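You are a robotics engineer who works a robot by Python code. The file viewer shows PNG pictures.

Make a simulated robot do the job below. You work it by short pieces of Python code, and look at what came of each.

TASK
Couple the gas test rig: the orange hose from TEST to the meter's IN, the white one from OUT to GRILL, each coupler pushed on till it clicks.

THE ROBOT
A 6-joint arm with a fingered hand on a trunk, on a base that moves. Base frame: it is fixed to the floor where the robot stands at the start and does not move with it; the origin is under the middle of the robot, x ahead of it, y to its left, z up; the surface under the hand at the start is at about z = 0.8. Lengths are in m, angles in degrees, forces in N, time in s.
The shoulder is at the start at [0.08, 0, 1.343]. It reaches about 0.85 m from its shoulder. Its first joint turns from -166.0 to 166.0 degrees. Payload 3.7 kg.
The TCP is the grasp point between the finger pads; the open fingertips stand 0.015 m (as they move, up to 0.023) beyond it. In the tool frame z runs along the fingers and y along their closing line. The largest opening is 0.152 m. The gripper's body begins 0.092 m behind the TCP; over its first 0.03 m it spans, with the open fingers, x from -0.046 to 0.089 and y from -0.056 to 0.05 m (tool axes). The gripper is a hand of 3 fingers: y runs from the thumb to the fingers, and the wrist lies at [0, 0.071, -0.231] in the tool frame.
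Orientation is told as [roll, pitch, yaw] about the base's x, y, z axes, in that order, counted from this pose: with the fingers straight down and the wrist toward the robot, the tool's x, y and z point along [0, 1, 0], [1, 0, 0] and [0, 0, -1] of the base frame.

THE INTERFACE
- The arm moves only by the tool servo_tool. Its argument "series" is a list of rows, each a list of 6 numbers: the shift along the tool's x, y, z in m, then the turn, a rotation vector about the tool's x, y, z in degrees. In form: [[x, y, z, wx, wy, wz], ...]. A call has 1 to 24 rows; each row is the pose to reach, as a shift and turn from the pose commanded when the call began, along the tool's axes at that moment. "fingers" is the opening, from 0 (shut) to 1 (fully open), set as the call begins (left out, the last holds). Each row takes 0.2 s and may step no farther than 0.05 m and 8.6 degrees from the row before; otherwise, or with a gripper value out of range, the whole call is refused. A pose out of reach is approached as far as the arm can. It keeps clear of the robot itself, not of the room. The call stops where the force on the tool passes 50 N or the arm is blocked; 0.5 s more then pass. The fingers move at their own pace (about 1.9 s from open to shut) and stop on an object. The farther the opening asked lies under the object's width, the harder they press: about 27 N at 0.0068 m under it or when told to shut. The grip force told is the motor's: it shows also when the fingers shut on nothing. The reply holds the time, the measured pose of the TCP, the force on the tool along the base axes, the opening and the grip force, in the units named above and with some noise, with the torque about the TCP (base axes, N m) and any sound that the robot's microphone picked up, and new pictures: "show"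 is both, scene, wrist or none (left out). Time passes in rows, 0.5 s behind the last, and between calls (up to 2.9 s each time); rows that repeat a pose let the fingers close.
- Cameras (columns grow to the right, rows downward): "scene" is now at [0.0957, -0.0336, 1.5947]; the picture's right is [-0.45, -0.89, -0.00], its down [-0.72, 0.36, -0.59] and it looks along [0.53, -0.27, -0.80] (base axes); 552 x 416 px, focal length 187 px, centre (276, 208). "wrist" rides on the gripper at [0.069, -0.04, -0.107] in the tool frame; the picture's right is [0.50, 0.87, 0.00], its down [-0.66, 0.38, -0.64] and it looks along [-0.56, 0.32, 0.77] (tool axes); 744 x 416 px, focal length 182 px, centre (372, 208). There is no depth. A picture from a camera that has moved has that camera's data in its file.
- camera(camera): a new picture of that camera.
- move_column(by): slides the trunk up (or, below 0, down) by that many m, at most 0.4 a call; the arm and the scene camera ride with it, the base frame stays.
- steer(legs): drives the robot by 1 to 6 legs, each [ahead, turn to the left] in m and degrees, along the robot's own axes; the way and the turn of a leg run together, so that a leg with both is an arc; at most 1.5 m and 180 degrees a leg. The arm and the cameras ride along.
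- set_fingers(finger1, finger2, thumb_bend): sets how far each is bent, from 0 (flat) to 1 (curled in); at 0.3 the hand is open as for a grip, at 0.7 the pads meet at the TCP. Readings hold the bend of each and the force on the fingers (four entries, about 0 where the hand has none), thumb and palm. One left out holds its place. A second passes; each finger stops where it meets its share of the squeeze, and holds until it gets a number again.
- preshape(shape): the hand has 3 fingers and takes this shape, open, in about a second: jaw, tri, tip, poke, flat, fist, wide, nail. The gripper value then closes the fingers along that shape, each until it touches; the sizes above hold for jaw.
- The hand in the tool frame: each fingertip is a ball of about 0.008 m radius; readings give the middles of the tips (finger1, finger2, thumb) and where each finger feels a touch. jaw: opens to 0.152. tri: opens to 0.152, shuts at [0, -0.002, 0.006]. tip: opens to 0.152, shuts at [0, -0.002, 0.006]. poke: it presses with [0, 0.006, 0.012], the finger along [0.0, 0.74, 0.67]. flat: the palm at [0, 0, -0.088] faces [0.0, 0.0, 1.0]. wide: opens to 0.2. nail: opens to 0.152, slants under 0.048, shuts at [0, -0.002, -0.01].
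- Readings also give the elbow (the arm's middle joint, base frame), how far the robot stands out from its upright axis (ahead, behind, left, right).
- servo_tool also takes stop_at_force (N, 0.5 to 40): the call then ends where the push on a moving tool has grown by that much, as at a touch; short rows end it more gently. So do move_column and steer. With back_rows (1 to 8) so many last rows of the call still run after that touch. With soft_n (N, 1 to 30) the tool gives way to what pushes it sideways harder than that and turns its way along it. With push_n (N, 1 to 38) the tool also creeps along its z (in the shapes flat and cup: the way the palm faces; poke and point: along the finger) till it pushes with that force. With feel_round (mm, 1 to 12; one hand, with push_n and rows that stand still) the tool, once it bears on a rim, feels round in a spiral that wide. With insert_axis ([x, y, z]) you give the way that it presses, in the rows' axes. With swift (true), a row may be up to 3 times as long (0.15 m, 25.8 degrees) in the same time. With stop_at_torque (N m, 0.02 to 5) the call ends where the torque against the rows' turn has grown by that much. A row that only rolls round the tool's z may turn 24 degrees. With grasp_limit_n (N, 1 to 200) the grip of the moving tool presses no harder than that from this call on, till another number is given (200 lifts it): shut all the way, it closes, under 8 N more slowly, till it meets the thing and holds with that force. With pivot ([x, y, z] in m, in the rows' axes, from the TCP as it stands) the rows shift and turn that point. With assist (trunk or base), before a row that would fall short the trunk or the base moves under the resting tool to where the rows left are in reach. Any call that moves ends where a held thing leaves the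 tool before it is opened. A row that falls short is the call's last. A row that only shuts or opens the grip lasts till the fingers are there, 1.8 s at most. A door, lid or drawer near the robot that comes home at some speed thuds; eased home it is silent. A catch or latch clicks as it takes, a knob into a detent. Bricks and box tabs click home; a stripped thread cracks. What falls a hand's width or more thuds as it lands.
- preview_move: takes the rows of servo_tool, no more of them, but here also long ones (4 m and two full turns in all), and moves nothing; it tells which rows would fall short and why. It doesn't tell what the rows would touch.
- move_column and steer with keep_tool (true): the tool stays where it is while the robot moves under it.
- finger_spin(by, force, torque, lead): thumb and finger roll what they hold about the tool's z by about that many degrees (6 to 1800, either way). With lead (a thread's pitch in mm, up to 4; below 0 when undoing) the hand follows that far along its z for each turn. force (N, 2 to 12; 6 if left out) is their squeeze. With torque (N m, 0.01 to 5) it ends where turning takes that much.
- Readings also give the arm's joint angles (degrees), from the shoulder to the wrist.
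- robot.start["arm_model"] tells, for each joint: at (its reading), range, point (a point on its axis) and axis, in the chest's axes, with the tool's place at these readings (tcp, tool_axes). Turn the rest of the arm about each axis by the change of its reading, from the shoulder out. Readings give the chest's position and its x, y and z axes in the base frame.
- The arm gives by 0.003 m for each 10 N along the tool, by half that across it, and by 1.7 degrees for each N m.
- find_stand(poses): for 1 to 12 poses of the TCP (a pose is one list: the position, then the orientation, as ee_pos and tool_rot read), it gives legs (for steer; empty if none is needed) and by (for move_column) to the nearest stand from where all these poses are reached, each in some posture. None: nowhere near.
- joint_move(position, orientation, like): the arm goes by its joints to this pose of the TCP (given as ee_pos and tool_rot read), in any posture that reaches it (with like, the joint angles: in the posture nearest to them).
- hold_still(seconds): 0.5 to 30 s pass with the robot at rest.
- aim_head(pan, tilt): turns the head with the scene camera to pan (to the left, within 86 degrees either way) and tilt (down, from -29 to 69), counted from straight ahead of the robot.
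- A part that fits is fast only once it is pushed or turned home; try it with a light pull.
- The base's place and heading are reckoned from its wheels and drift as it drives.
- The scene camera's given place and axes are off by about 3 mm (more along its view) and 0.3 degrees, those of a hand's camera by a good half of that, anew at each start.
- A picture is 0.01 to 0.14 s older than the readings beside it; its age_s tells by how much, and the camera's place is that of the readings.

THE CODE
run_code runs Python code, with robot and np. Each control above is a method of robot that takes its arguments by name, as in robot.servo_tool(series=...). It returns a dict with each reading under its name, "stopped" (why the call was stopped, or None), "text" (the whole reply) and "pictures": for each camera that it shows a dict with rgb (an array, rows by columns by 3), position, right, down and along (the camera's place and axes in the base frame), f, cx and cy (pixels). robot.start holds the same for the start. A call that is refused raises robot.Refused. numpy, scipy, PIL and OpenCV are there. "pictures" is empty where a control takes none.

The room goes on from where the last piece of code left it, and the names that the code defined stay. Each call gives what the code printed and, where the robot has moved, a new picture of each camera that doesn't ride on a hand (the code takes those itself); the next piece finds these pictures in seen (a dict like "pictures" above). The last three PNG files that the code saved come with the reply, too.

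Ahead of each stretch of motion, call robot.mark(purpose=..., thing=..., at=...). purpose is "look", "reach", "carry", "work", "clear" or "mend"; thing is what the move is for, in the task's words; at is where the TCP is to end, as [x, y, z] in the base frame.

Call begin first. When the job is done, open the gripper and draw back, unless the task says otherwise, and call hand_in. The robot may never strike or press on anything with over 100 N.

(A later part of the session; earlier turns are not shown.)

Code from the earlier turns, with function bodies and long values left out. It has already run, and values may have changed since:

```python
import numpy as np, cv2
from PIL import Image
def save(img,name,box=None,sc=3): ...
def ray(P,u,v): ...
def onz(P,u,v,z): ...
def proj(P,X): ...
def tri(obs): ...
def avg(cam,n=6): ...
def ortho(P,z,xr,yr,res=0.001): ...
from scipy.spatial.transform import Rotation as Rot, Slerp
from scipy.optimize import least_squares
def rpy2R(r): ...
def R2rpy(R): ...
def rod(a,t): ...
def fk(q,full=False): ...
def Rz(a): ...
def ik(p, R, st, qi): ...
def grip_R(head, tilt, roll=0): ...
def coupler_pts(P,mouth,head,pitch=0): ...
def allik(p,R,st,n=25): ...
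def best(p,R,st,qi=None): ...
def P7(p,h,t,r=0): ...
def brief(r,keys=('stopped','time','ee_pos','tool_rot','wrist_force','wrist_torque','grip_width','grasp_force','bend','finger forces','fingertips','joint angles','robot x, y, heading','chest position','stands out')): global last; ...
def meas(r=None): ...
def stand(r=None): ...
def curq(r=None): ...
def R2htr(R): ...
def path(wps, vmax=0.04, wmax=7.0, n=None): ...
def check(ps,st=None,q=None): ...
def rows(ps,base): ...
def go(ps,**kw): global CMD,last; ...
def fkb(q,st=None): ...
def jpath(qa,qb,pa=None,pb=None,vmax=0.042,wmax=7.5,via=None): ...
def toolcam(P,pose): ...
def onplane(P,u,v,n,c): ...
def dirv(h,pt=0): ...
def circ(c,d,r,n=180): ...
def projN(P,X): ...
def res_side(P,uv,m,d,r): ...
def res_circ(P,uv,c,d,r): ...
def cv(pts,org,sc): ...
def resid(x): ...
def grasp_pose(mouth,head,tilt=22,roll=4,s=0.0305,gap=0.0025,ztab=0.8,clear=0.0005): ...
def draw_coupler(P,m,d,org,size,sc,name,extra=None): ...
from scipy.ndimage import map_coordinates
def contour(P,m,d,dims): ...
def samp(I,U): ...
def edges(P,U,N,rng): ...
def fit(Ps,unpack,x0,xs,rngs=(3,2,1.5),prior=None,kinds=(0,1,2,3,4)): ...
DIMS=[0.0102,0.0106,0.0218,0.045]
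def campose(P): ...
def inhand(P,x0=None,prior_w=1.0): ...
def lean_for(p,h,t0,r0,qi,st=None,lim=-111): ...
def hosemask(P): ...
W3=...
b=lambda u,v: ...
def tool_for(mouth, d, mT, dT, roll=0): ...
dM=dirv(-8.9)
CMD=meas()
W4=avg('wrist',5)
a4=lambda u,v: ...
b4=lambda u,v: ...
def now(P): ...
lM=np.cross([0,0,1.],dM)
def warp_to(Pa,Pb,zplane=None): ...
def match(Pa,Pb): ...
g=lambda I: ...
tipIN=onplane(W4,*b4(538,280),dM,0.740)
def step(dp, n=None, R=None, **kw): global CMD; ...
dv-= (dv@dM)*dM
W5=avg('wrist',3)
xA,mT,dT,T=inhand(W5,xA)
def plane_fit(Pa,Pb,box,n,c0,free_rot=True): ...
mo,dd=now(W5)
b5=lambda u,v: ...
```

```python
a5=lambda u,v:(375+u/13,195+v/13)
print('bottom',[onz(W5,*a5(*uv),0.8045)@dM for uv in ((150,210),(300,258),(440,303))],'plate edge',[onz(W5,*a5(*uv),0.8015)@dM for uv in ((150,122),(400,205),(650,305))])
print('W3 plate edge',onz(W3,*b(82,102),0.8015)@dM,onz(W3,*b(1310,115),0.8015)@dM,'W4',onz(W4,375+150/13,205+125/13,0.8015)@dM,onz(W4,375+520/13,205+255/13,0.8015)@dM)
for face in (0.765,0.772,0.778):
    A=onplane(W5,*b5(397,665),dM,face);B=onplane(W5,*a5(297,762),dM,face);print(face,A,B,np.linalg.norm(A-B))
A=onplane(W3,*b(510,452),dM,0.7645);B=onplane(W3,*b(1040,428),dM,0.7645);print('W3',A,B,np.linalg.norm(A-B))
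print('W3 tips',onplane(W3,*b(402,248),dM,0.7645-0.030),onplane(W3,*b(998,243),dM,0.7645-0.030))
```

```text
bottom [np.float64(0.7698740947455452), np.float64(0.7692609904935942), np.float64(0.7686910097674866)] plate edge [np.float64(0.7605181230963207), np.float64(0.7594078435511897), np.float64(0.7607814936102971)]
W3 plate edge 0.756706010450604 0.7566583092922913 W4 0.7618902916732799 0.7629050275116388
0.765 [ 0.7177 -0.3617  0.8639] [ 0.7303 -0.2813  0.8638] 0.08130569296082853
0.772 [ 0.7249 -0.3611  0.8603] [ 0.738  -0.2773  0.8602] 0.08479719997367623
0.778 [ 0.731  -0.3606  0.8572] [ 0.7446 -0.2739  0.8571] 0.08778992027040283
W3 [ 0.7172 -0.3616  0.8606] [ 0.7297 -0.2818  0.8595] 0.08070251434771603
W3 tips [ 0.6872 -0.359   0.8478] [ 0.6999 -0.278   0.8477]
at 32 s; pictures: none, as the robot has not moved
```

```python
robot.mark(purpose='work',thing='orange hose coupler onto the meter IN',at=(CMD[0]+0.034*dM).round(4).tolist())
r=step(0.022*dM,n=9,stop_at_force=6)
W6=avg('wrist',3)
xA,mT,dT,T=inhand(W6,xA)
draw_coupler(T,mT,dT,(295,140),(110,145),8,'a.png')
```

```text
time: 33.4
ee_pos: [0.6526, -0.3416, 0.8604]
tool_rot: [-12.1, -5.5, 80.1]
wrist_force: [-2.4, 0.0, -0.1]
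wrist_torque: [-0.04, -0.02, -0.03]
grip_width: 0.0181
grasp_force: 25.3
shape: fingers
bend: [0.67, 0.67, 0.66]
finger forces: [11.6, 13.3, 0.0, 0.0, 24.1, 0.0]
fingertips: [[0.0115, 0.0065, 0.007], [-0.0106, 0.0065, 0.0085], [-0.0004, -0.0242, 0.0111]]
touch: [[0.012, 0.0013, 0.0087], [-0.01, 0.0007, 0.0107], [0.0006, -0.0193, 0.0106]]
joint angles: [-37.8, 19.4, 0.0, 63.0, -36.3, -75.6, -76.4]
elbow: [0.3638, -0.2488, 1.1608]
joints allow a turn about the tool's z of: [270.0, -70.0]
trunk travel left (down, up): [-0.832, 0.008]
robot x, y, heading: [0.1637, -0.1694, -46.0]
stands out: [0.505, 0.268, 0.306, 0.304]
chest position: [0.1618, -0.1692, 1.4721]
chest axes: [[0.6934, -0.7206, 0.0003], [0.7206, 0.6934, 0.0001], [-0.0003, 0.0001, 1.0]]
head pan, tilt: [29.9, 53.0]
stopped in row 6: the force on the tool changed by as much as was asked; the commanded pose now lies on the row's line, as far along as the tool got
err mm [0. 0. 0.] deg [0. 0. 0.]
fit [-0.03   -0.009   0.0188  9.8069  0.9988] n 42 med 0.18
at 33 s; pictures: scene, a.png
```

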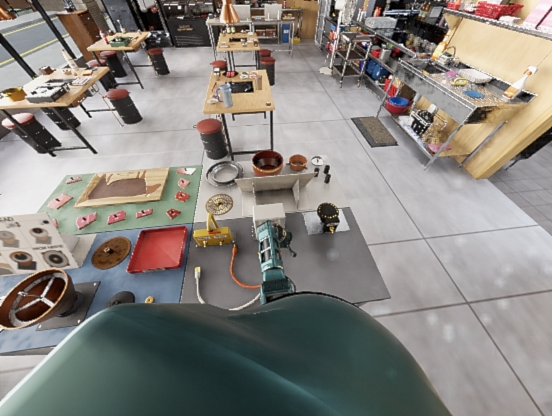

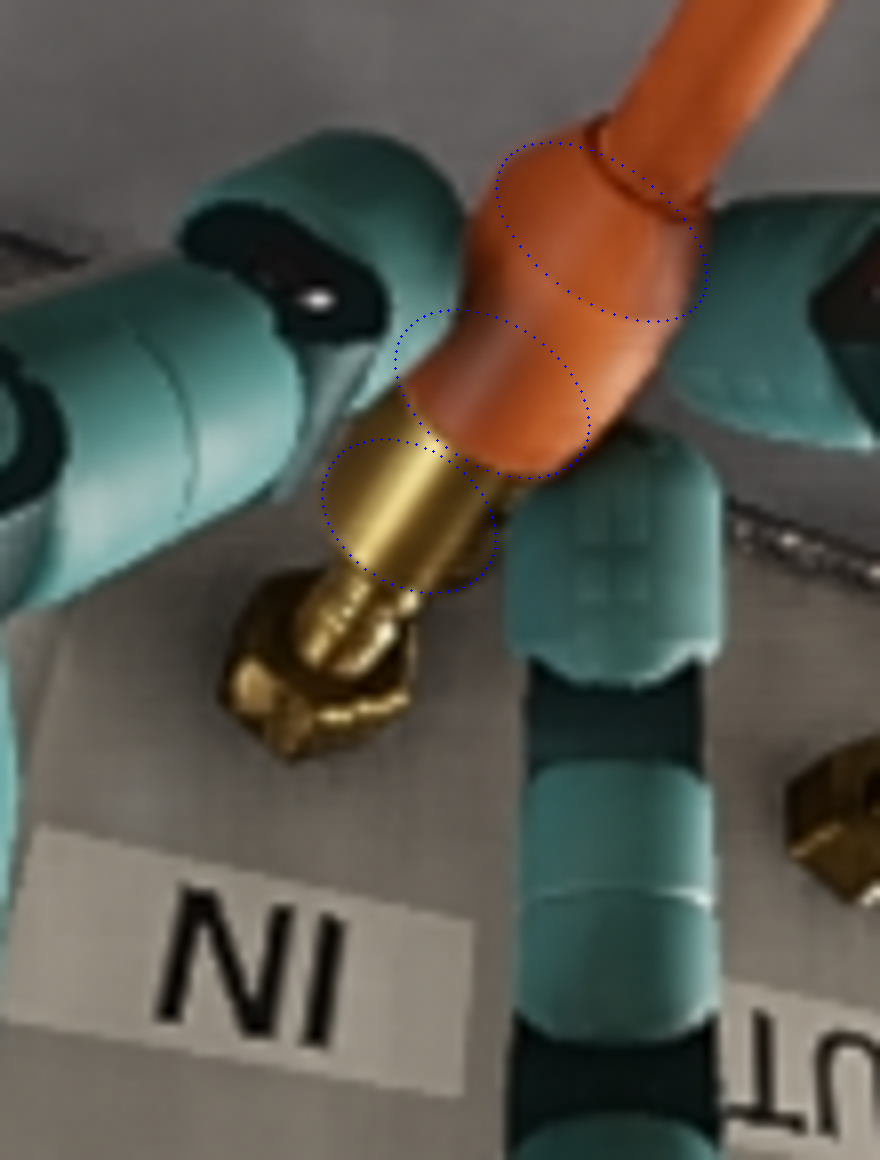

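```python
mo,dd=now(W6);print('mouth',mo,mo@dM,dd)
save(W6['rgb'],'b.png',(305,195,365,255),16)
for L in (0.028,0.030,0.032):
    face=mo@dM+L
    A=onplane(W6,*a4(293,765),dM,face)-[0,0,0.0122]
    print(L,face,np.array([(A-mo)@lM,(A-mo)[2]]))
mo5=campose(W5)[0]+campose(W5)[1]@np.array([-0.0293,-0.0093,0.0192])
for face in (0.7600,0.7625,0.765):
    tp=onplane(W5,*b5(597,240),dM,face-0.031);hc=onplane(W5,*b5(468,412),dM,face-0.0075);A=onplane(W5,*b5(397,665),dM,face);print(face,tp,hc,A)
```

```text
mouth [ 0.6839 -0.3555  0.8485] 0.7306699876523263 [ 0.9867 -0.1575  0.0387]
0.028 0.7586699876523263 [-0.0014  0.0062]
0.03 0.7606699876523263 [-0.0009  0.0052]
0.032 0.7626699876523263 [-0.0004  0.0041]
0.76 [ 0.6818 -0.3579  0.8547] [ 0.7051 -0.3611  0.8527] [ 0.7126 -0.3621  0.8665]
0.7625 [ 0.6844 -0.3576  0.8528] [ 0.7077 -0.3609  0.8512] [ 0.7151 -0.3619  0.8652]
0.765 [ 0.687  -0.3573  0.851 ] [ 0.7102 -0.3607  0.8496] [ 0.7177 -0.3617  0.8639]
at 33 s; pictures: b.png
```

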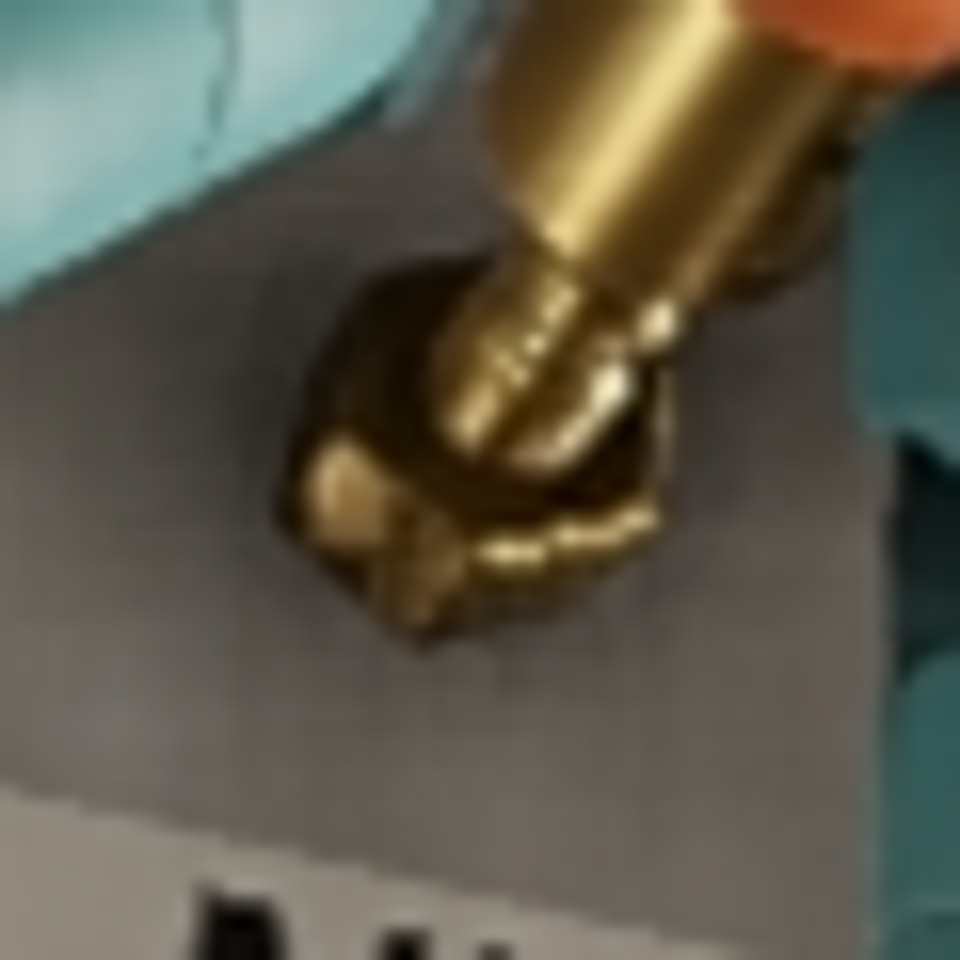

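```python
p0,Rc=CMD;up=np.array([0,0,1.])
sh=0.0034*up-0.0008*lM
ps=[(p0-0.001*dM+0.5*sh,Rc),(p0-0.001*dM+sh,Rc)]+[(p0+s*dM+sh,Rc) for s in np.arange(0.001,0.0131,0.002)]
r=go(ps,stop_at_force=6)
W7=avg('wrist',3)
xA,mT,dT,T=inhand(W7,xA);mo,dd=now(W7);print('mouth',mo,mo@dM,dd)
draw_coupler(T,mT,dT,(295,140),(110,145),8,'a.png')
```

```text
time: 35.5
ee_pos: [0.6645, -0.3442, 0.8649]
tool_rot: [-12.5, -5.3, 80.1]
wrist_force: [-3.3, 0.0, 2.7]
wrist_torque: [-0.02, -0.06, -0.07]
grip_width: 0.0181
grasp_force: 24.6
shape: fingers
bend: [0.67, 0.67, 0.66]
finger forces: [11.3, 13.4, 0.0, 0.0, 24.4, 0.1]
fingertips: [[0.0115, 0.0065, 0.007], [-0.0099, 0.0058, 0.0068], [-0.0004, -0.0242, 0.0111]]
touch: [[0.0114, 0.0004, 0.0085], [-0.0095, 0.0009, 0.0094], [0.0001, -0.0186, 0.0118]]
joint angles: [-37.7, 21.4, 0.0, 60.5, -36.6, -74.8, -75.8]
elbow: [0.3754, -0.2521, 1.1662]
joints allow a turn about the tool's z of: [80.0, -70.0]
trunk travel left (down, up): [-0.832, 0.008]
robot x, y, heading: [0.1637, -0.1693, -46.0]
stands out: [0.515, 0.268, 0.312, 0.304]
chest position: [0.1614, -0.1692, 1.4721]
chest axes: [[0.6933, -0.7207, 0.0005], [0.7207, 0.6933, 0.0003], [-0.0006, 0.0001, 1.0]]
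head pan, tilt: [29.9, 53.0]
err mm [-0.8197  0.2016  1.1   ] deg [-0.2655 -0.3579 -0.0376]
fit [-0.0305 -0.0089  0.0178  7.8292  0.7837] n 41 med 0.24
mouth [ 0.6974 -0.3582  0.8528] 0.7444513769746227 [ 0.9826 -0.1665  0.0834]
at 36 s; pictures: scene, a.png
```

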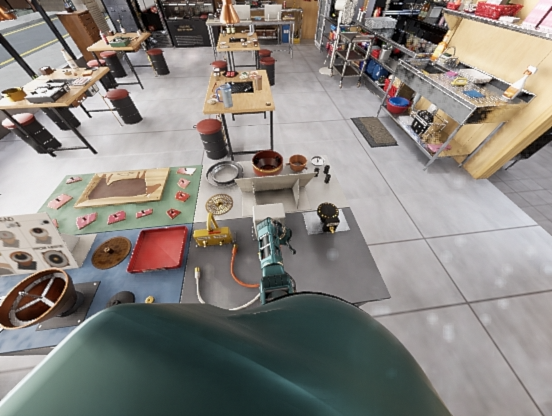

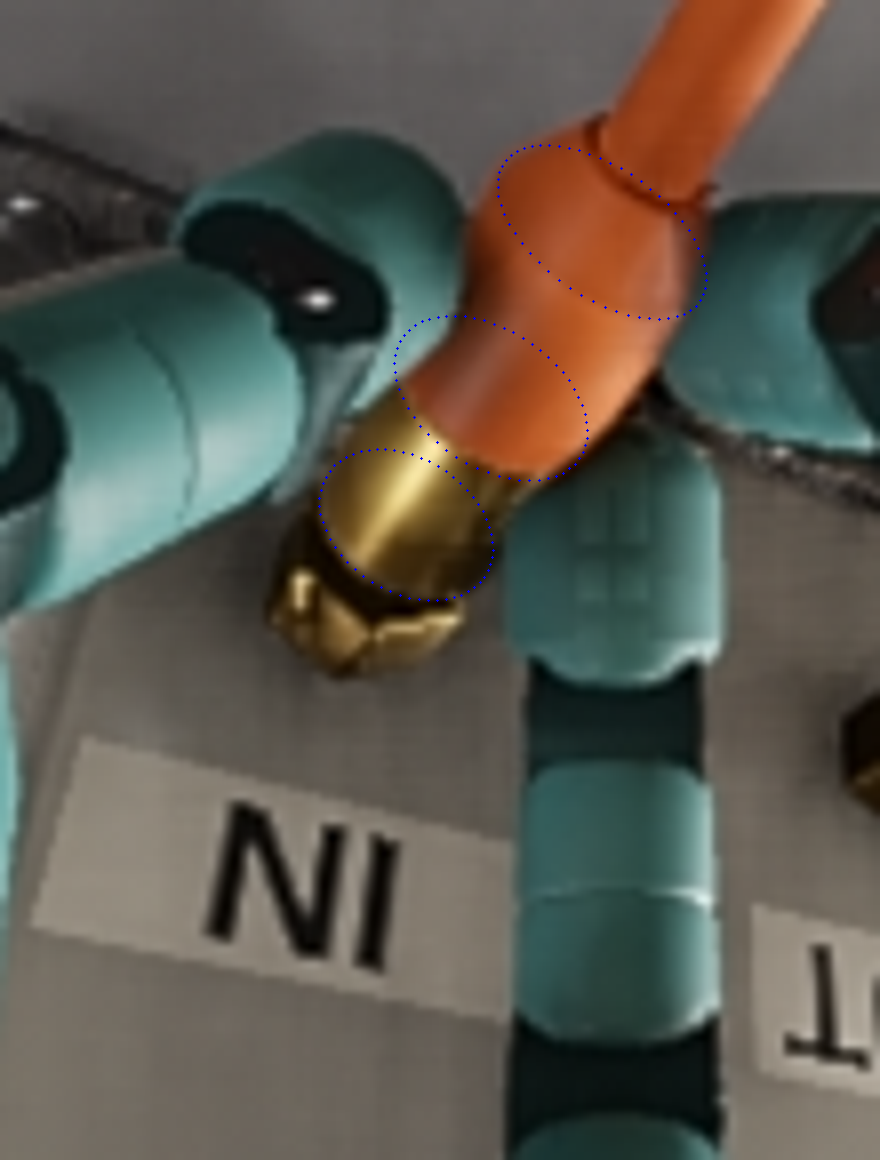

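```python
p0,Rc=CMD
ps=[(p0+0.0018*up,Rc),(p0+0.0032*up+0.001*dM,Rc)]+[(p0+s*dM+0.0032*up,Rc) for s in np.arange(0.003,0.0151,0.002)]
r=go(ps,stop_at_force=22)
W8=avg('wrist',3)
xA,mT,dT,T=inhand(W8,xA);mo,dd=now(W8);print('mouth',mo,mo@dM,dd)
draw_coupler(T,mT,dT,(295,140),(110,145),8,'a.png')
```

```text
time: 37.8
ee_pos: [0.6724, -0.3462, 0.866]
tool_rot: [-11.4, -5.3, 79.9]
wrist_force: [-10.7, 1.9, -1.7]
wrist_torque: [0.04, 0.25, -0.1]
grip_width: 0.0181
grasp_force: 27.0
shape: fingers
bend: [0.67, 0.68, 0.66]
finger forces: [14.8, 14.0, 0.1, 0.1, 26.2, 0.0]
fingertips: [[0.0118, 0.0066, 0.0085], [-0.011, 0.0068, 0.007], [-0.0004, -0.0242, 0.0111]]
touch: [[0.0117, 0.0014, 0.0081], [-0.0105, 0.0008, 0.0136], [0.0, -0.0186, 0.0109]]
joint angles: [-37.8, 24.5, 0.0, 55.7, -36.7, -74.5, -75.4]
elbow: [0.3883, -0.2505, 1.1769]
joints allow a turn about the tool's z of: [60.0, -70.0]
trunk travel left (down, up): [-0.832, 0.008]
robot x, y, heading: [0.1637, -0.1693, -46.0]
stands out: [0.522, 0.268, 0.32, 0.304]
chest position: [0.1603, -0.1705, 1.4725]
chest axes: [[0.6933, -0.7207, 0.0013], [0.7207, 0.6933, 0.001], [-0.0017, 0.0002, 1.0]]
head pan, tilt: [29.9, 53.0]
heard: snap
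err mm [-7.7391  0.5223 -1.    ] deg [-0.0759  0.721  -0.1341]
fit [-0.0297 -0.0093  0.0178  9.314   0.4669] n 43 med 0.3
mouth [ 0.7037 -0.3595  0.8531] 0.7508515275786407 [ 0.9843 -0.1727  0.0355]
at 38 s; pictures: scene, a.png
```

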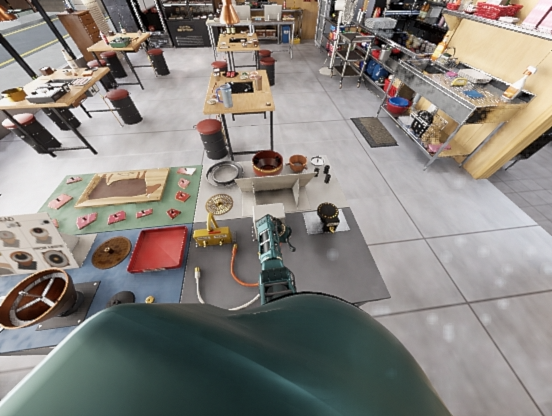

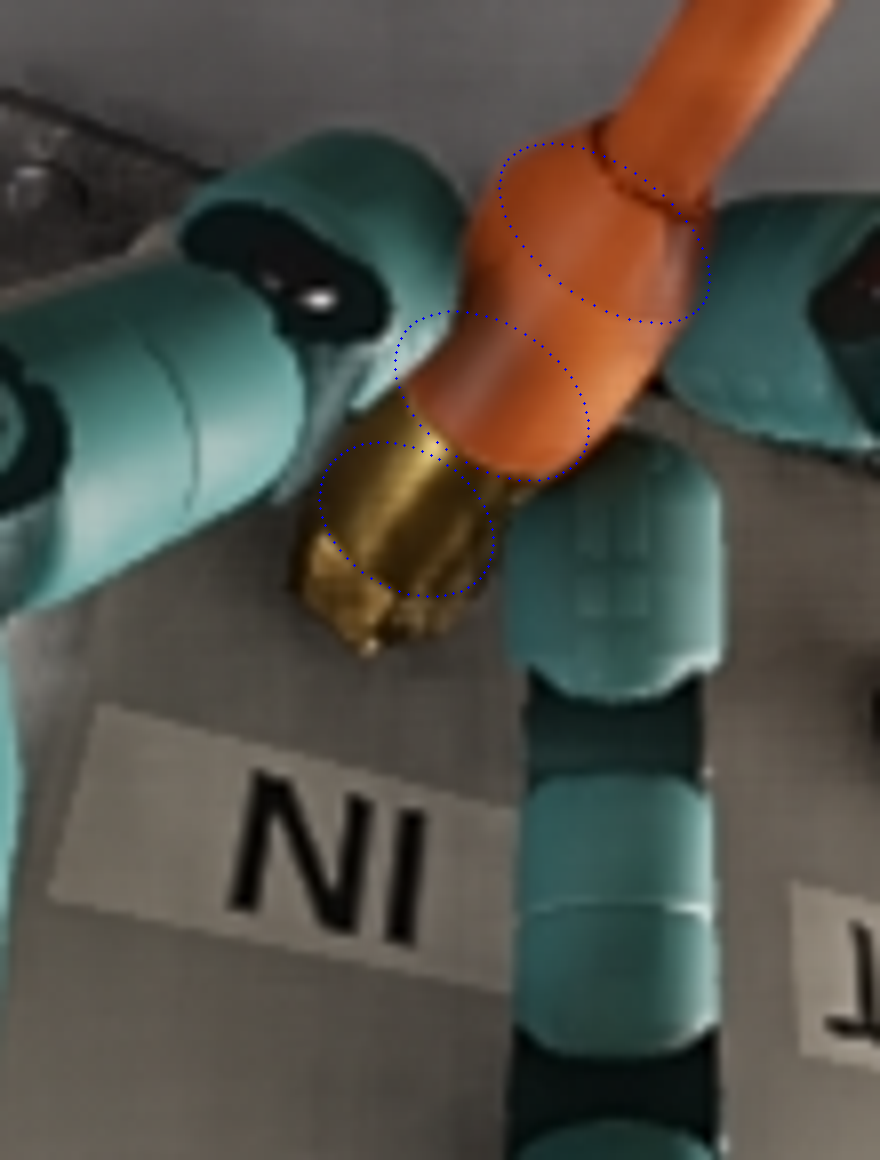

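```python
p0,Rc=CMD
r=go([(p0-s*dM-0.0007*up,Rc) for s in (0.004,0.008,0.0115,0.0115)])
W9=avg('wrist',2)
xA,mT,dT,T=inhand(W9,xA);mo,dd=now(W9);print('mouth',mo,mo@dM,dd)
draw_coupler(T,mT,dT,(295,140),(110,145),8,'a.png')
```

```text
time: 38.9
ee_pos: [0.673, -0.3456, 0.8652]
tool_rot: [-12.2, -5.4, 80.2]
wrist_force: [0.8, 2.0, -5.8]
wrist_torque: [0.09, 0.1, 0.0]
grip_width: 0.0177
grasp_force: 28.6
shape: fingers
bend: [0.67, 0.67, 0.66]
finger forces: [18.0, 12.1, 0.0, 0.1, 26.1, 0.0]
fingertips: [[0.0117, 0.0061, 0.006], [-0.0111, 0.0075, 0.0071], [-0.0004, -0.0242, 0.0111]]
touch: [[0.0112, 0.0004, 0.0086], [-0.0122, 0.0009, 0.0129], [-0.0003, -0.0193, 0.01]]
joint angles: [-37.6, 22.7, 0.0, 58.9, -36.5, -74.6, -75.9]
elbow: [0.3803, -0.2523, 1.1714]
joints allow a turn about the tool's z of: [80.0, -70.0]
trunk travel left (down, up): [-0.832, 0.008]
robot x, y, heading: [0.1638, -0.1695, -46.0]
stands out: [0.521, 0.268, 0.316, 0.304]
chest position: [0.1643, -0.1683, 1.4718]
chest axes: [[0.6936, -0.7204, -0.0006], [0.7204, 0.6936, -0.0008], [0.001, 0.0001, 1.0]]
head pan, tilt: [29.9, 53.0]
err mm [ 4.2224 -0.6569 -1.1   ] deg [-0.1156 -0.081   0.0905]
fit [-0.0281 -0.0105  0.0171 12.1824 -0.4603] n 37 med 0.32
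mouth [ 0.7014 -0.3599  0.854 ] 0.7485900832737694 [ 0.9837 -0.1793 -0.0004]
at 39 s; pictures: scene, a.png
```

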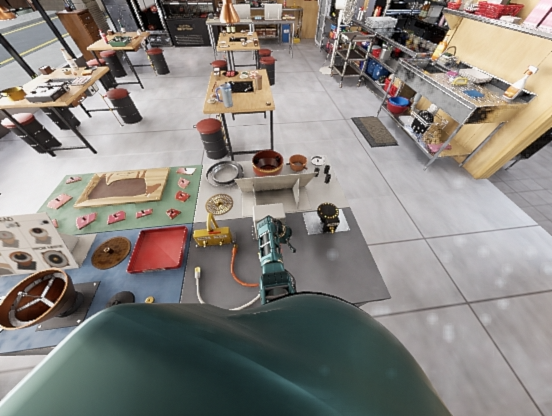

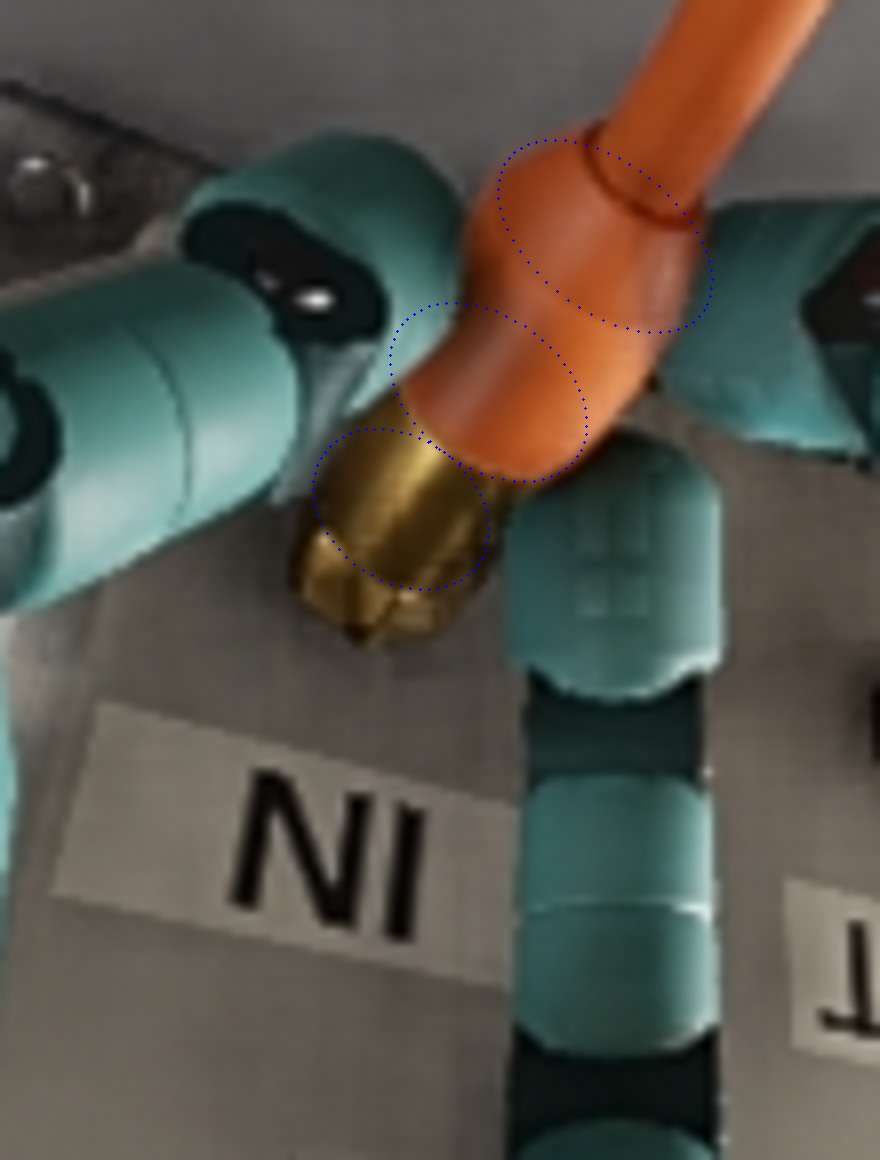

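```python
p0,Rc=CMD
r=go([(p0-s*dM-0.0015*up,Rc) for s in (0.003,0.0045)])
W9=avg('wrist',2)
draw_coupler(T,None,None,(295,140),(110,145),8,'a.png')
xA,mT,dT,T=inhand(W9,xA);mo,dd=now(W9);print('mouth',mo,mo@dM,dd)
draw_coupler(T,mT,dT,(295,140),(110,145),8,'a.png')
save(W9['rgb'],'w.png',None,2)
```

```text
time: 39.6
ee_pos: [0.6725, -0.3456, 0.8653]
tool_rot: [-12.7, -5.4, 80.3]
wrist_force: [7.6, 0.3, -5.3]
wrist_torque: [0.02, 0.02, 0.08]
grip_width: 0.0176
grasp_force: 27.8
shape: fingers
bend: [0.67, 0.67, 0.66]
finger forces: [18.5, 10.3, 0.0, 0.0, 26.2, 0.2]
fingertips: [[0.0117, 0.0061, 0.006], [-0.0111, 0.0075, 0.0071], [-0.0004, -0.0242, 0.0111]]
touch: [[0.0115, 0.0012, 0.0074], [-0.0117, 0.0015, 0.0136], [-0.0008, -0.0176, 0.0107]]
joint angles: [-37.6, 22.0, 0.0, 60.2, -36.5, -74.5, -76.0]
elbow: [0.3775, -0.2524, 1.1677]
joints allow a turn about the tool's z of: [90.0, -70.0]
trunk travel left (down, up): [-0.832, 0.008]
robot x, y, heading: [0.1638, -0.1694, -46.0]
stands out: [0.521, 0.268, 0.314, 0.304]
chest position: [0.167, -0.1704, 1.4715]
chest axes: [[0.6934, -0.7205, -0.0015], [0.7205, 0.6934, -0.0013], [0.002, -0.0002, 1.0]]
head pan, tilt: [29.9, 53.0]
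err mm [ 8.1682 -1.3531  0.5   ] deg [-0.2002 -0.5716  0.143 ]
fit [-0.0286 -0.0101  0.0177 13.008   0.6504] n 38 med 0.34
mouth [ 0.7016 -0.3593  0.8534] 0.7487252383229938 [ 0.9875 -0.1572 -0.0052]
at 40 s; pictures: scene, a.png, w.png
```

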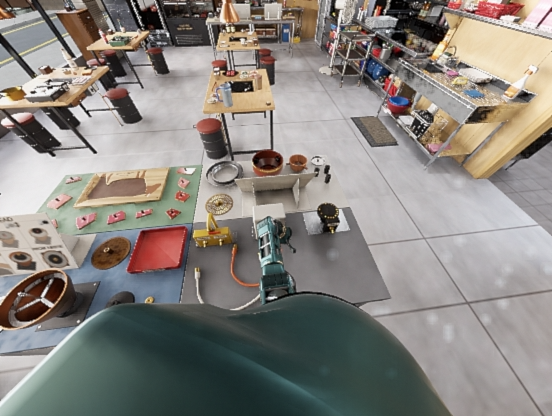

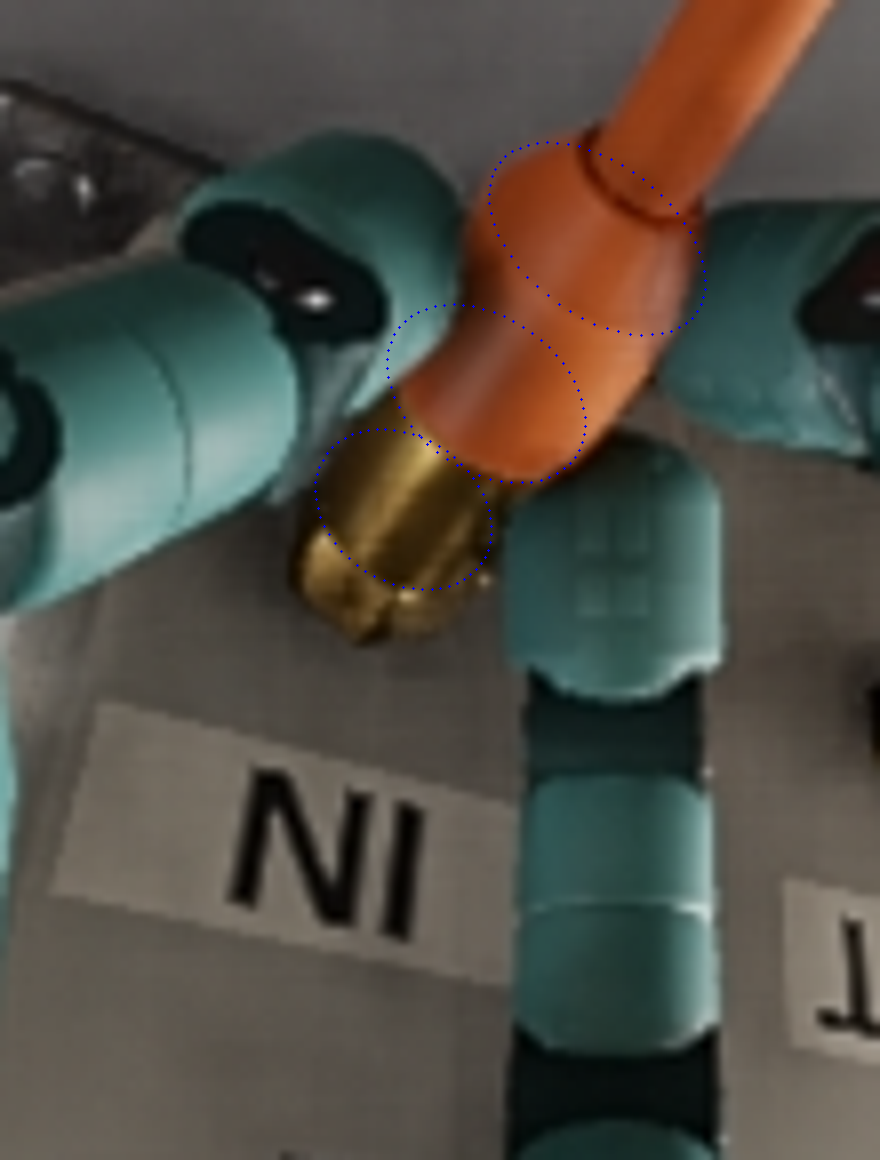

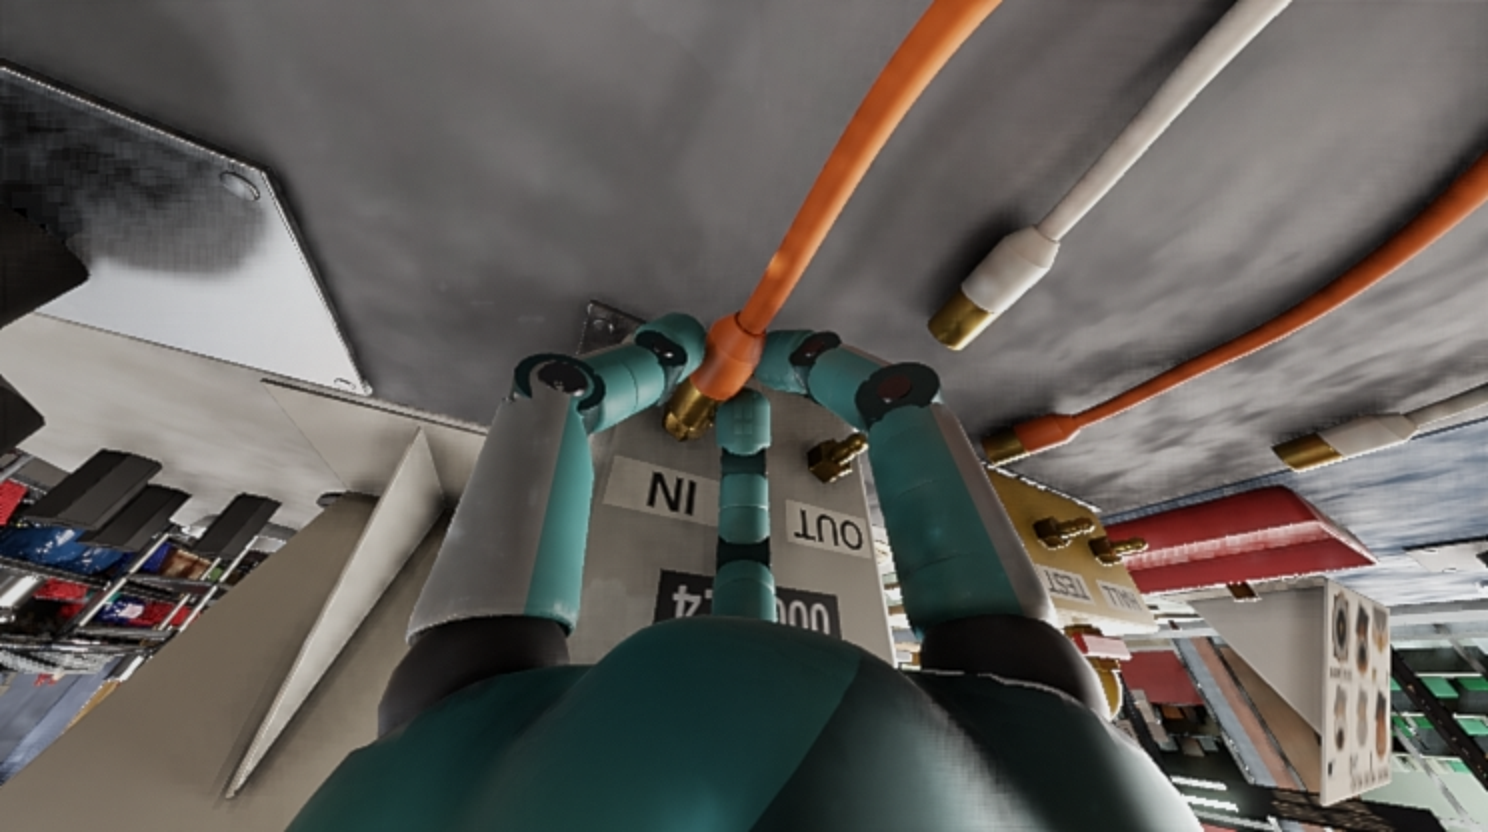

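```python
robot.mark(purpose='clear',thing='orange hose coupler on the meter IN',at=[0.64,-0.32,0.92])
r=robot.set_fingers(thumb_bend=0.545);brief(r)
W10=avg('wrist',3);S5=avg('scene',6)
save(W10['rgb'],'a.png',(470,180,610,340),7)
save(W3['rgb'],'b.png',(355,90,475,175),11)
Image.fromarray(ortho(S5,0.811,(0.35,0.9),(-0.5,0.2),0.0007)).save('o1.png')
```

```text
time: 40.9
ee_pos: [0.6675, -0.3444, 0.8684]
tool_rot: [-12.7, -5.4, 80.3]
wrist_force: [1.0, 3.9, 1.5]
mean force: [2.45, 3.17, -0.59]
wrist_torque: [0.03, 0.04, 0.03]
grip_width: 0.0386
grasp_force: 1.6
shape: fingers
bend: [0.69, 0.7, 0.53]
finger forces: [1.8, 2.2, 0.0, 0.1, 0.0, 0.1]
fingertips: [[0.0091, 0.0048, 0.0062], [-0.0091, 0.0056, 0.0042], [-0.0001, -0.0484, 0.0092]]
touch: [[0.0082, -0.0008, 0.0085], [-0.0091, 0.0003, 0.0127], -]
joint angles: [-37.7, 21.4, 0.0, 61.2, -36.4, -75.1, -76.3]
elbow: [0.3746, -0.25, 1.1669]
trunk travel left (down, up): [-0.832, 0.008]
robot x, y, heading: [0.1637, -0.1694, -46.0]
stands out: [0.525, 0.268, 0.313, 0.304]
chest position: [0.1623, -0.17, 1.4731]
chest axes: [[0.6933, -0.7206, 0.0005], [0.7206, 0.6933, -0.0003], [-0.0001, 0.0006, 1.0]]
head pan, tilt: [29.9, 53.0]
at 41 s; pictures: scene, a.png, b.png, o1.png
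```

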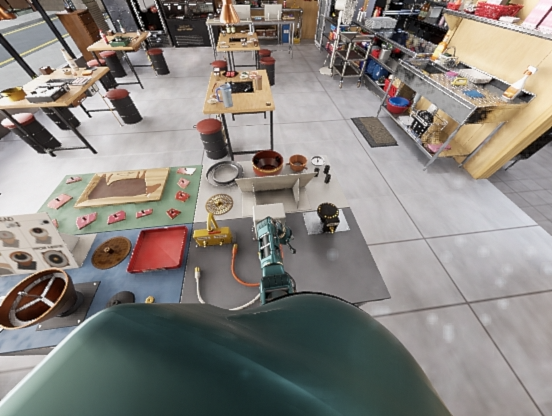

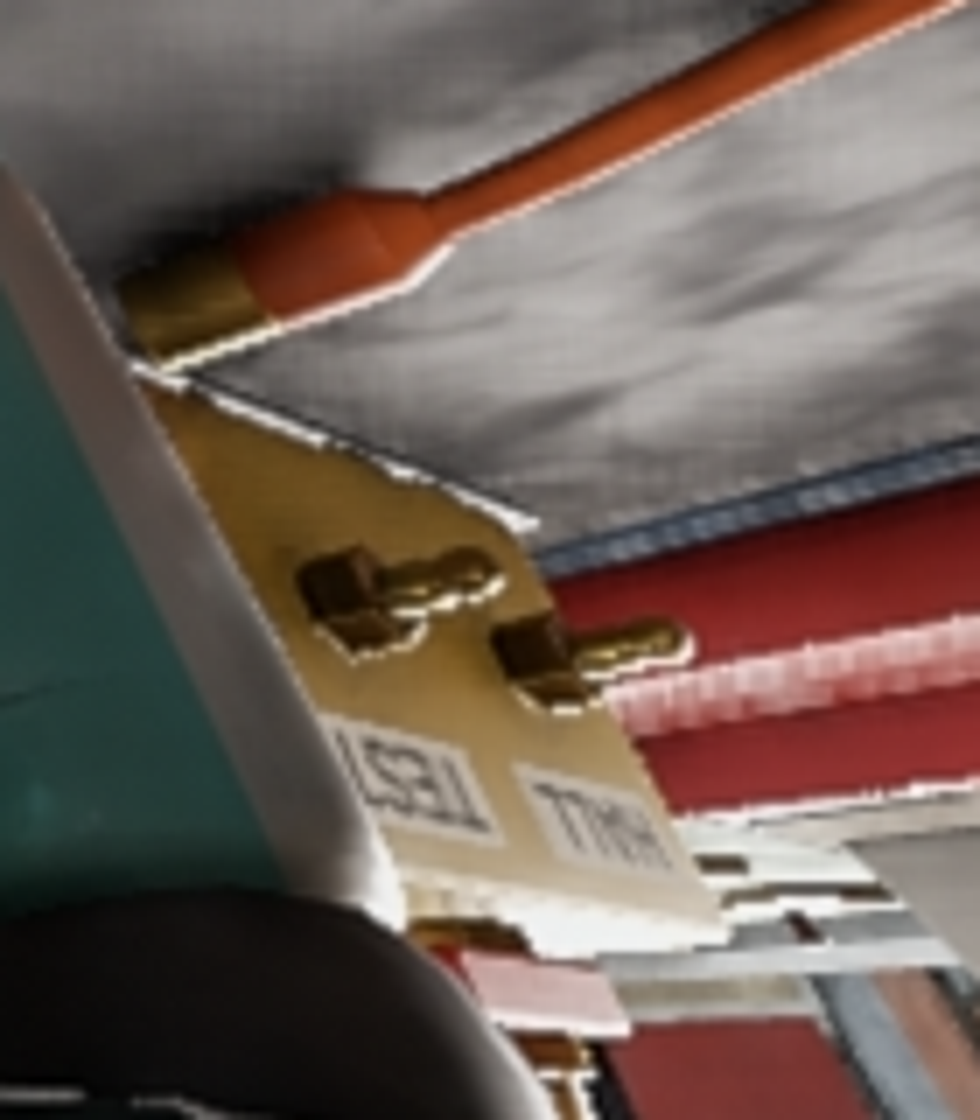

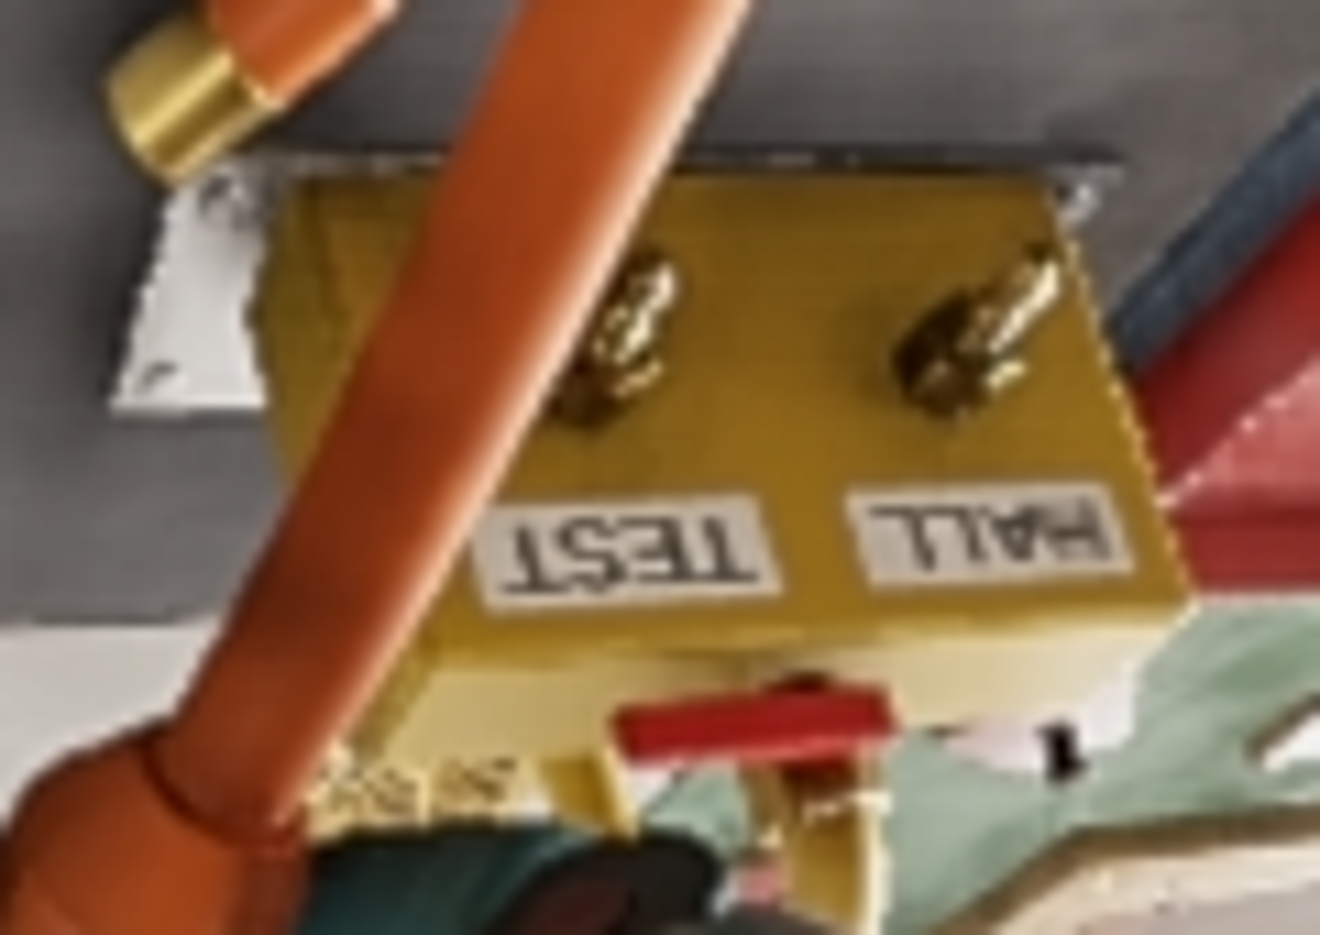

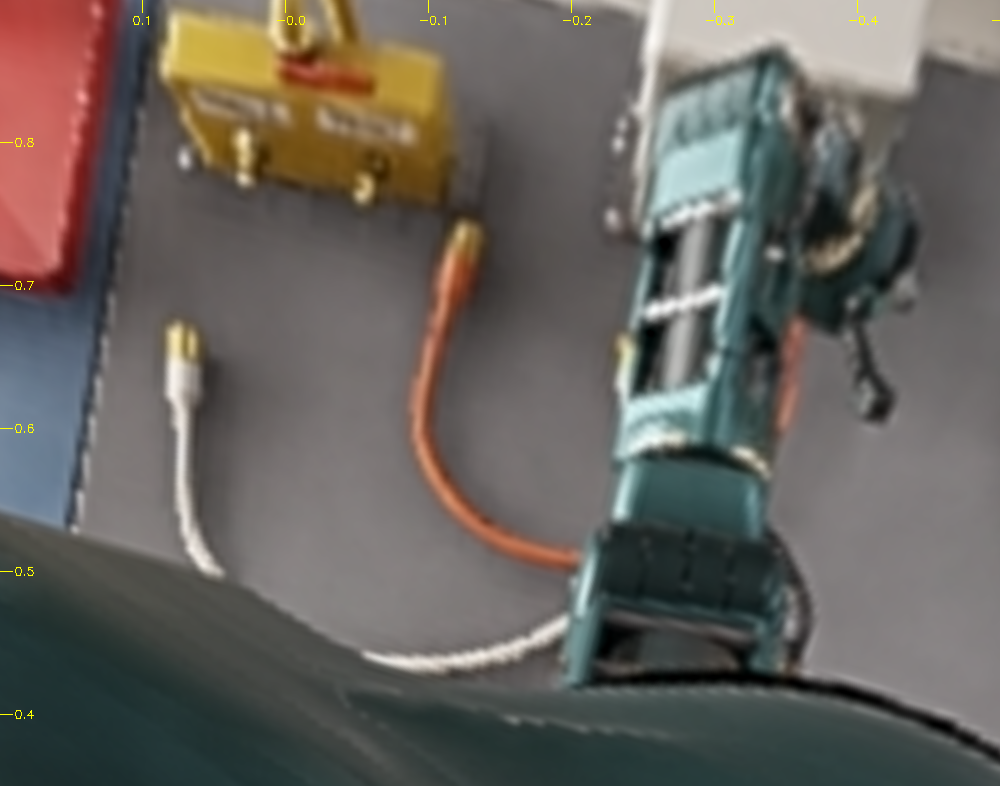

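```python
a10=lambda u,v:(470+u/7,180+v/7);b3=lambda u,v:(355+u/11,90+v/11)
tT,e=tri([(W3,*b3(660,258)),(W10,*a10(497,570))]);print('TEST tip',tT,e)
tH,e=tri([(W3,*b3(1045,255)),(W10,*a10(688,640))]);print('HALL tip',tH,e)
for uv3,uv10 in [((757,494),(463,745)),((785,592),(503,845)),((845,492),(513,765)),((868,585),(548,855)),((1135,570),(680,890))]:
    X,e=tri([(W3,*b3(*uv3)),(W10,*a10(*uv10))]);print('label',X,X@dM,e)
print('B',onz(W10,*a10(135,330),0.814),onz(W10,*a10(440,222),0.814))
xB=fit([W10],lambda x:(np.array([x[0],x[1],0.814]),dirv(x[2]),DIMS),[0.740,-0.128,-17],[.001,.001,1],rngs=(4,3,2,1.5))
draw_coupler(W10,np.array([xB[0],xB[1],0.814]),dirv(xB[2]),(470,190),(100,60),10,'a.png')
st=stand()
for zc in (1.33,1.35,1.37,1.39):
    out=[]
    for p,a in [((0.712,-0.108,0.821),(-17,22,-2)),((0.69,-0.105,0.875),(-17,22,-2)),((0.725,-0.053,0.877),(-9,22,5)),((0.67,-0.045,0.877),(-9,22,5))]:
        q=best(p,grip_R(*a),(st[0],st[1],st[2],zc)); out.append(None if q is None else q.round().tolist())
    print(zc,out)
```

```text
TEST tip [ 0.73   -0.0674  0.8528] [array([-0.1,  1.1]), array([ 0.4, -1.2])]
HALL tip [0.7417 0.0103 0.8534] [array([-0.2,  1.1]), array([ 0.4, -1.2])]
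label [ 0.7659 -0.0428  0.8769] 0.7633407168098998 [array([-0.1,  0.6]), array([ 0.2, -0.8])]
label [ 0.7679 -0.042   0.8964] 0.7651568524475266 [array([-0.1,  0.5]), array([ 0.2, -0.7])]
label [ 0.7683 -0.0246  0.8782] 0.7628442667590672 [array([-0.1,  0.9]), array([ 0.3, -1.1])]
label [ 0.7705 -0.0242  0.8963] 0.7650041994875555 [array([-0.1,  0.6]), array([ 0.2, -0.8])]
label [0.7815 0.0371 0.8966] 0.7663708221731265 [array([-0.2,  1. ]), array([ 0.3, -1.2])]
B [ 0.7323 -0.1425  0.814 ] [ 0.6829 -0.1239  0.814 ]
fit [  0.7383  -0.1292 -18.0289] n 51 med 0.47
1.33 [[-73.0, 35.0, 54.0, -45.0, -104.0, -44.0], None, [-75.0, 36.0, 67.0, -41.0, -107.0, -54.0], [-79.0, 28.0, 81.0, -43.0, -115.0, -55.0]]
1.35 [[-73.0, 36.0, 48.0, -44.0, -100.0, -40.0], [-74.0, 31.0, 69.0, -47.0, -113.0, -51.0], [-75.0, 36.0, 63.0, -41.0, -104.0, -51.0], [-79.0, 27.0, 78.0, -42.0, -112.0, -52.0]]
1.37 [[-73.0, 38.0, 39.0, -43.0, -96.0, -36.0], [-74.0, 31.0, 65.0, -46.0, -110.0, -48.0], [-75.0, 36.0, 58.0, -40.0, -100.0, -48.0], [-79.0, 27.0, 74.0, -41.0, -109.0, -50.0]]
1.39 [[-73.0, 42.0, 26.0, -43.0, -89.0, -29.0], [-74.0, 31.0, 60.0, -45.0, -107.0, -44.0], [-75.0, 36.0, 53.0, -40.0, -97.0, -45.0], [-79.0, 27.0, 70.0, -40.0, -105.0, -47.0]]
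at 41 s; pictures: a.png
```

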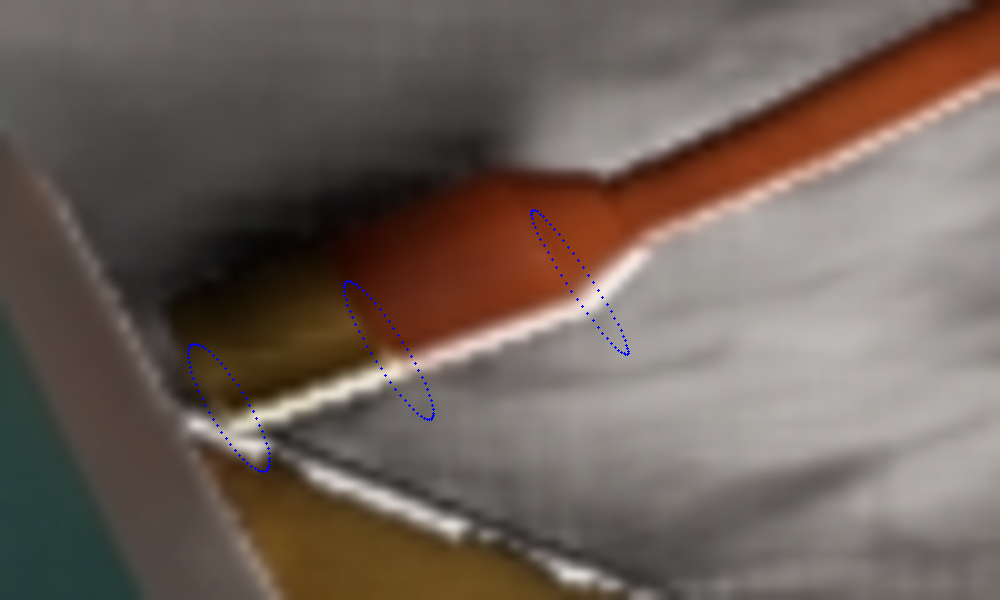

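```python
p0,Rc=CMD;a0=R2htr(Rc)
hov=np.array([0.690,-0.110,0.865])
wps=[(p0,a0),(p0+0.005*lM+0.008*up-0.002*dM,a0),(p0+0.008*lM+0.035*up-0.015*dM,(-10,14,4)),((0.655,-0.26,0.95),(-13,18,2)),(hov+[0,0,0.11],(-18,22,-2))]
ps=path(wps,vmax=0.033)
ps=[(p0+0.004*lM+0.002*up,Rc)]+ps
c=check(ps);print(len(ps),c[:,4].min(),c[:,6].max());print(np.array([p for p,R in ps]))
r=go(ps)
if not r['stopped']:
    robot.mark(purpose='reach',thing='orange hose, free coupler',at=[0.71,-0.115,0.821])
    r=robot.move_column(by=-0.11);brief(r);CMD=(CMD[0]-[0,0,0.11],CMD[1])
    W11=avg('wrist',3);save(W11['rgb'],'w.png',None,2)
```

```text
12 -110.0 0.0
[[ 0.665  -0.3403  0.8668]
 [ 0.6625 -0.3383  0.8751]
 [ 0.651  -0.3346  0.8978]
 [ 0.6514 -0.3163  0.9215]
 [ 0.6528 -0.2906  0.9376]
 [ 0.6548 -0.2626  0.9492]
 [ 0.6582 -0.2335  0.9574]
 [ 0.6636 -0.2045  0.9644]
 [ 0.6706 -0.1754  0.9698]
 [ 0.6788 -0.1463  0.9734]
 [ 0.6863 -0.1216  0.9748]
 [ 0.69   -0.11    0.975 ]]
time: 41.6
ee_pos: [0.667, -0.344, 0.8682]
tool_rot: [-12.4, -5.4, 80.3]
wrist_force: [-0.9, 2.4, 0.7]
wrist_torque: [0.02, -0.01, -0.03]
grip_width: 0.0383
grasp_force: 0.5
shape: fingers
bend: [0.68, 0.69, 0.53]
finger forces: [0.4, 1.2, 0.1, 0.1, 0.1, 0.0]
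fingertips: [[0.0096, 0.0055, 0.0067], [-0.0086, 0.0052, 0.0069], [0.0, -0.0464, 0.0095]]
touch: [[0.009, -0.001, 0.01], [-0.0077, -0.0016, 0.0104], -]
joint angles: [-37.8, 21.3, 0.0, 61.5, -36.4, -75.5, -76.4]
elbow: [0.3746, -0.25, 1.1669]
joints allow a turn about the tool's z of: [130.0, -70.0]
trunk travel left (down, up): [-0.832, 0.008]
robot x, y, heading: [0.1638, -0.1694, -46.0]
stands out: [0.524, 0.268, 0.313, 0.304]
chest position: [0.1624, -0.1698, 1.4731]
chest axes: [[0.6933, -0.7206, 0.0006], [0.7206, 0.6933, -0.0006], [0.0, 0.0008, 1.0]]
head pan, tilt: [29.9, 53.0]
stopped in row 2: the held thing left the tool; the commanded pose is now the measured one
err mm [0. 0. 0.] deg [0. 0. 0.]
at 42 s; pictures: scene
```

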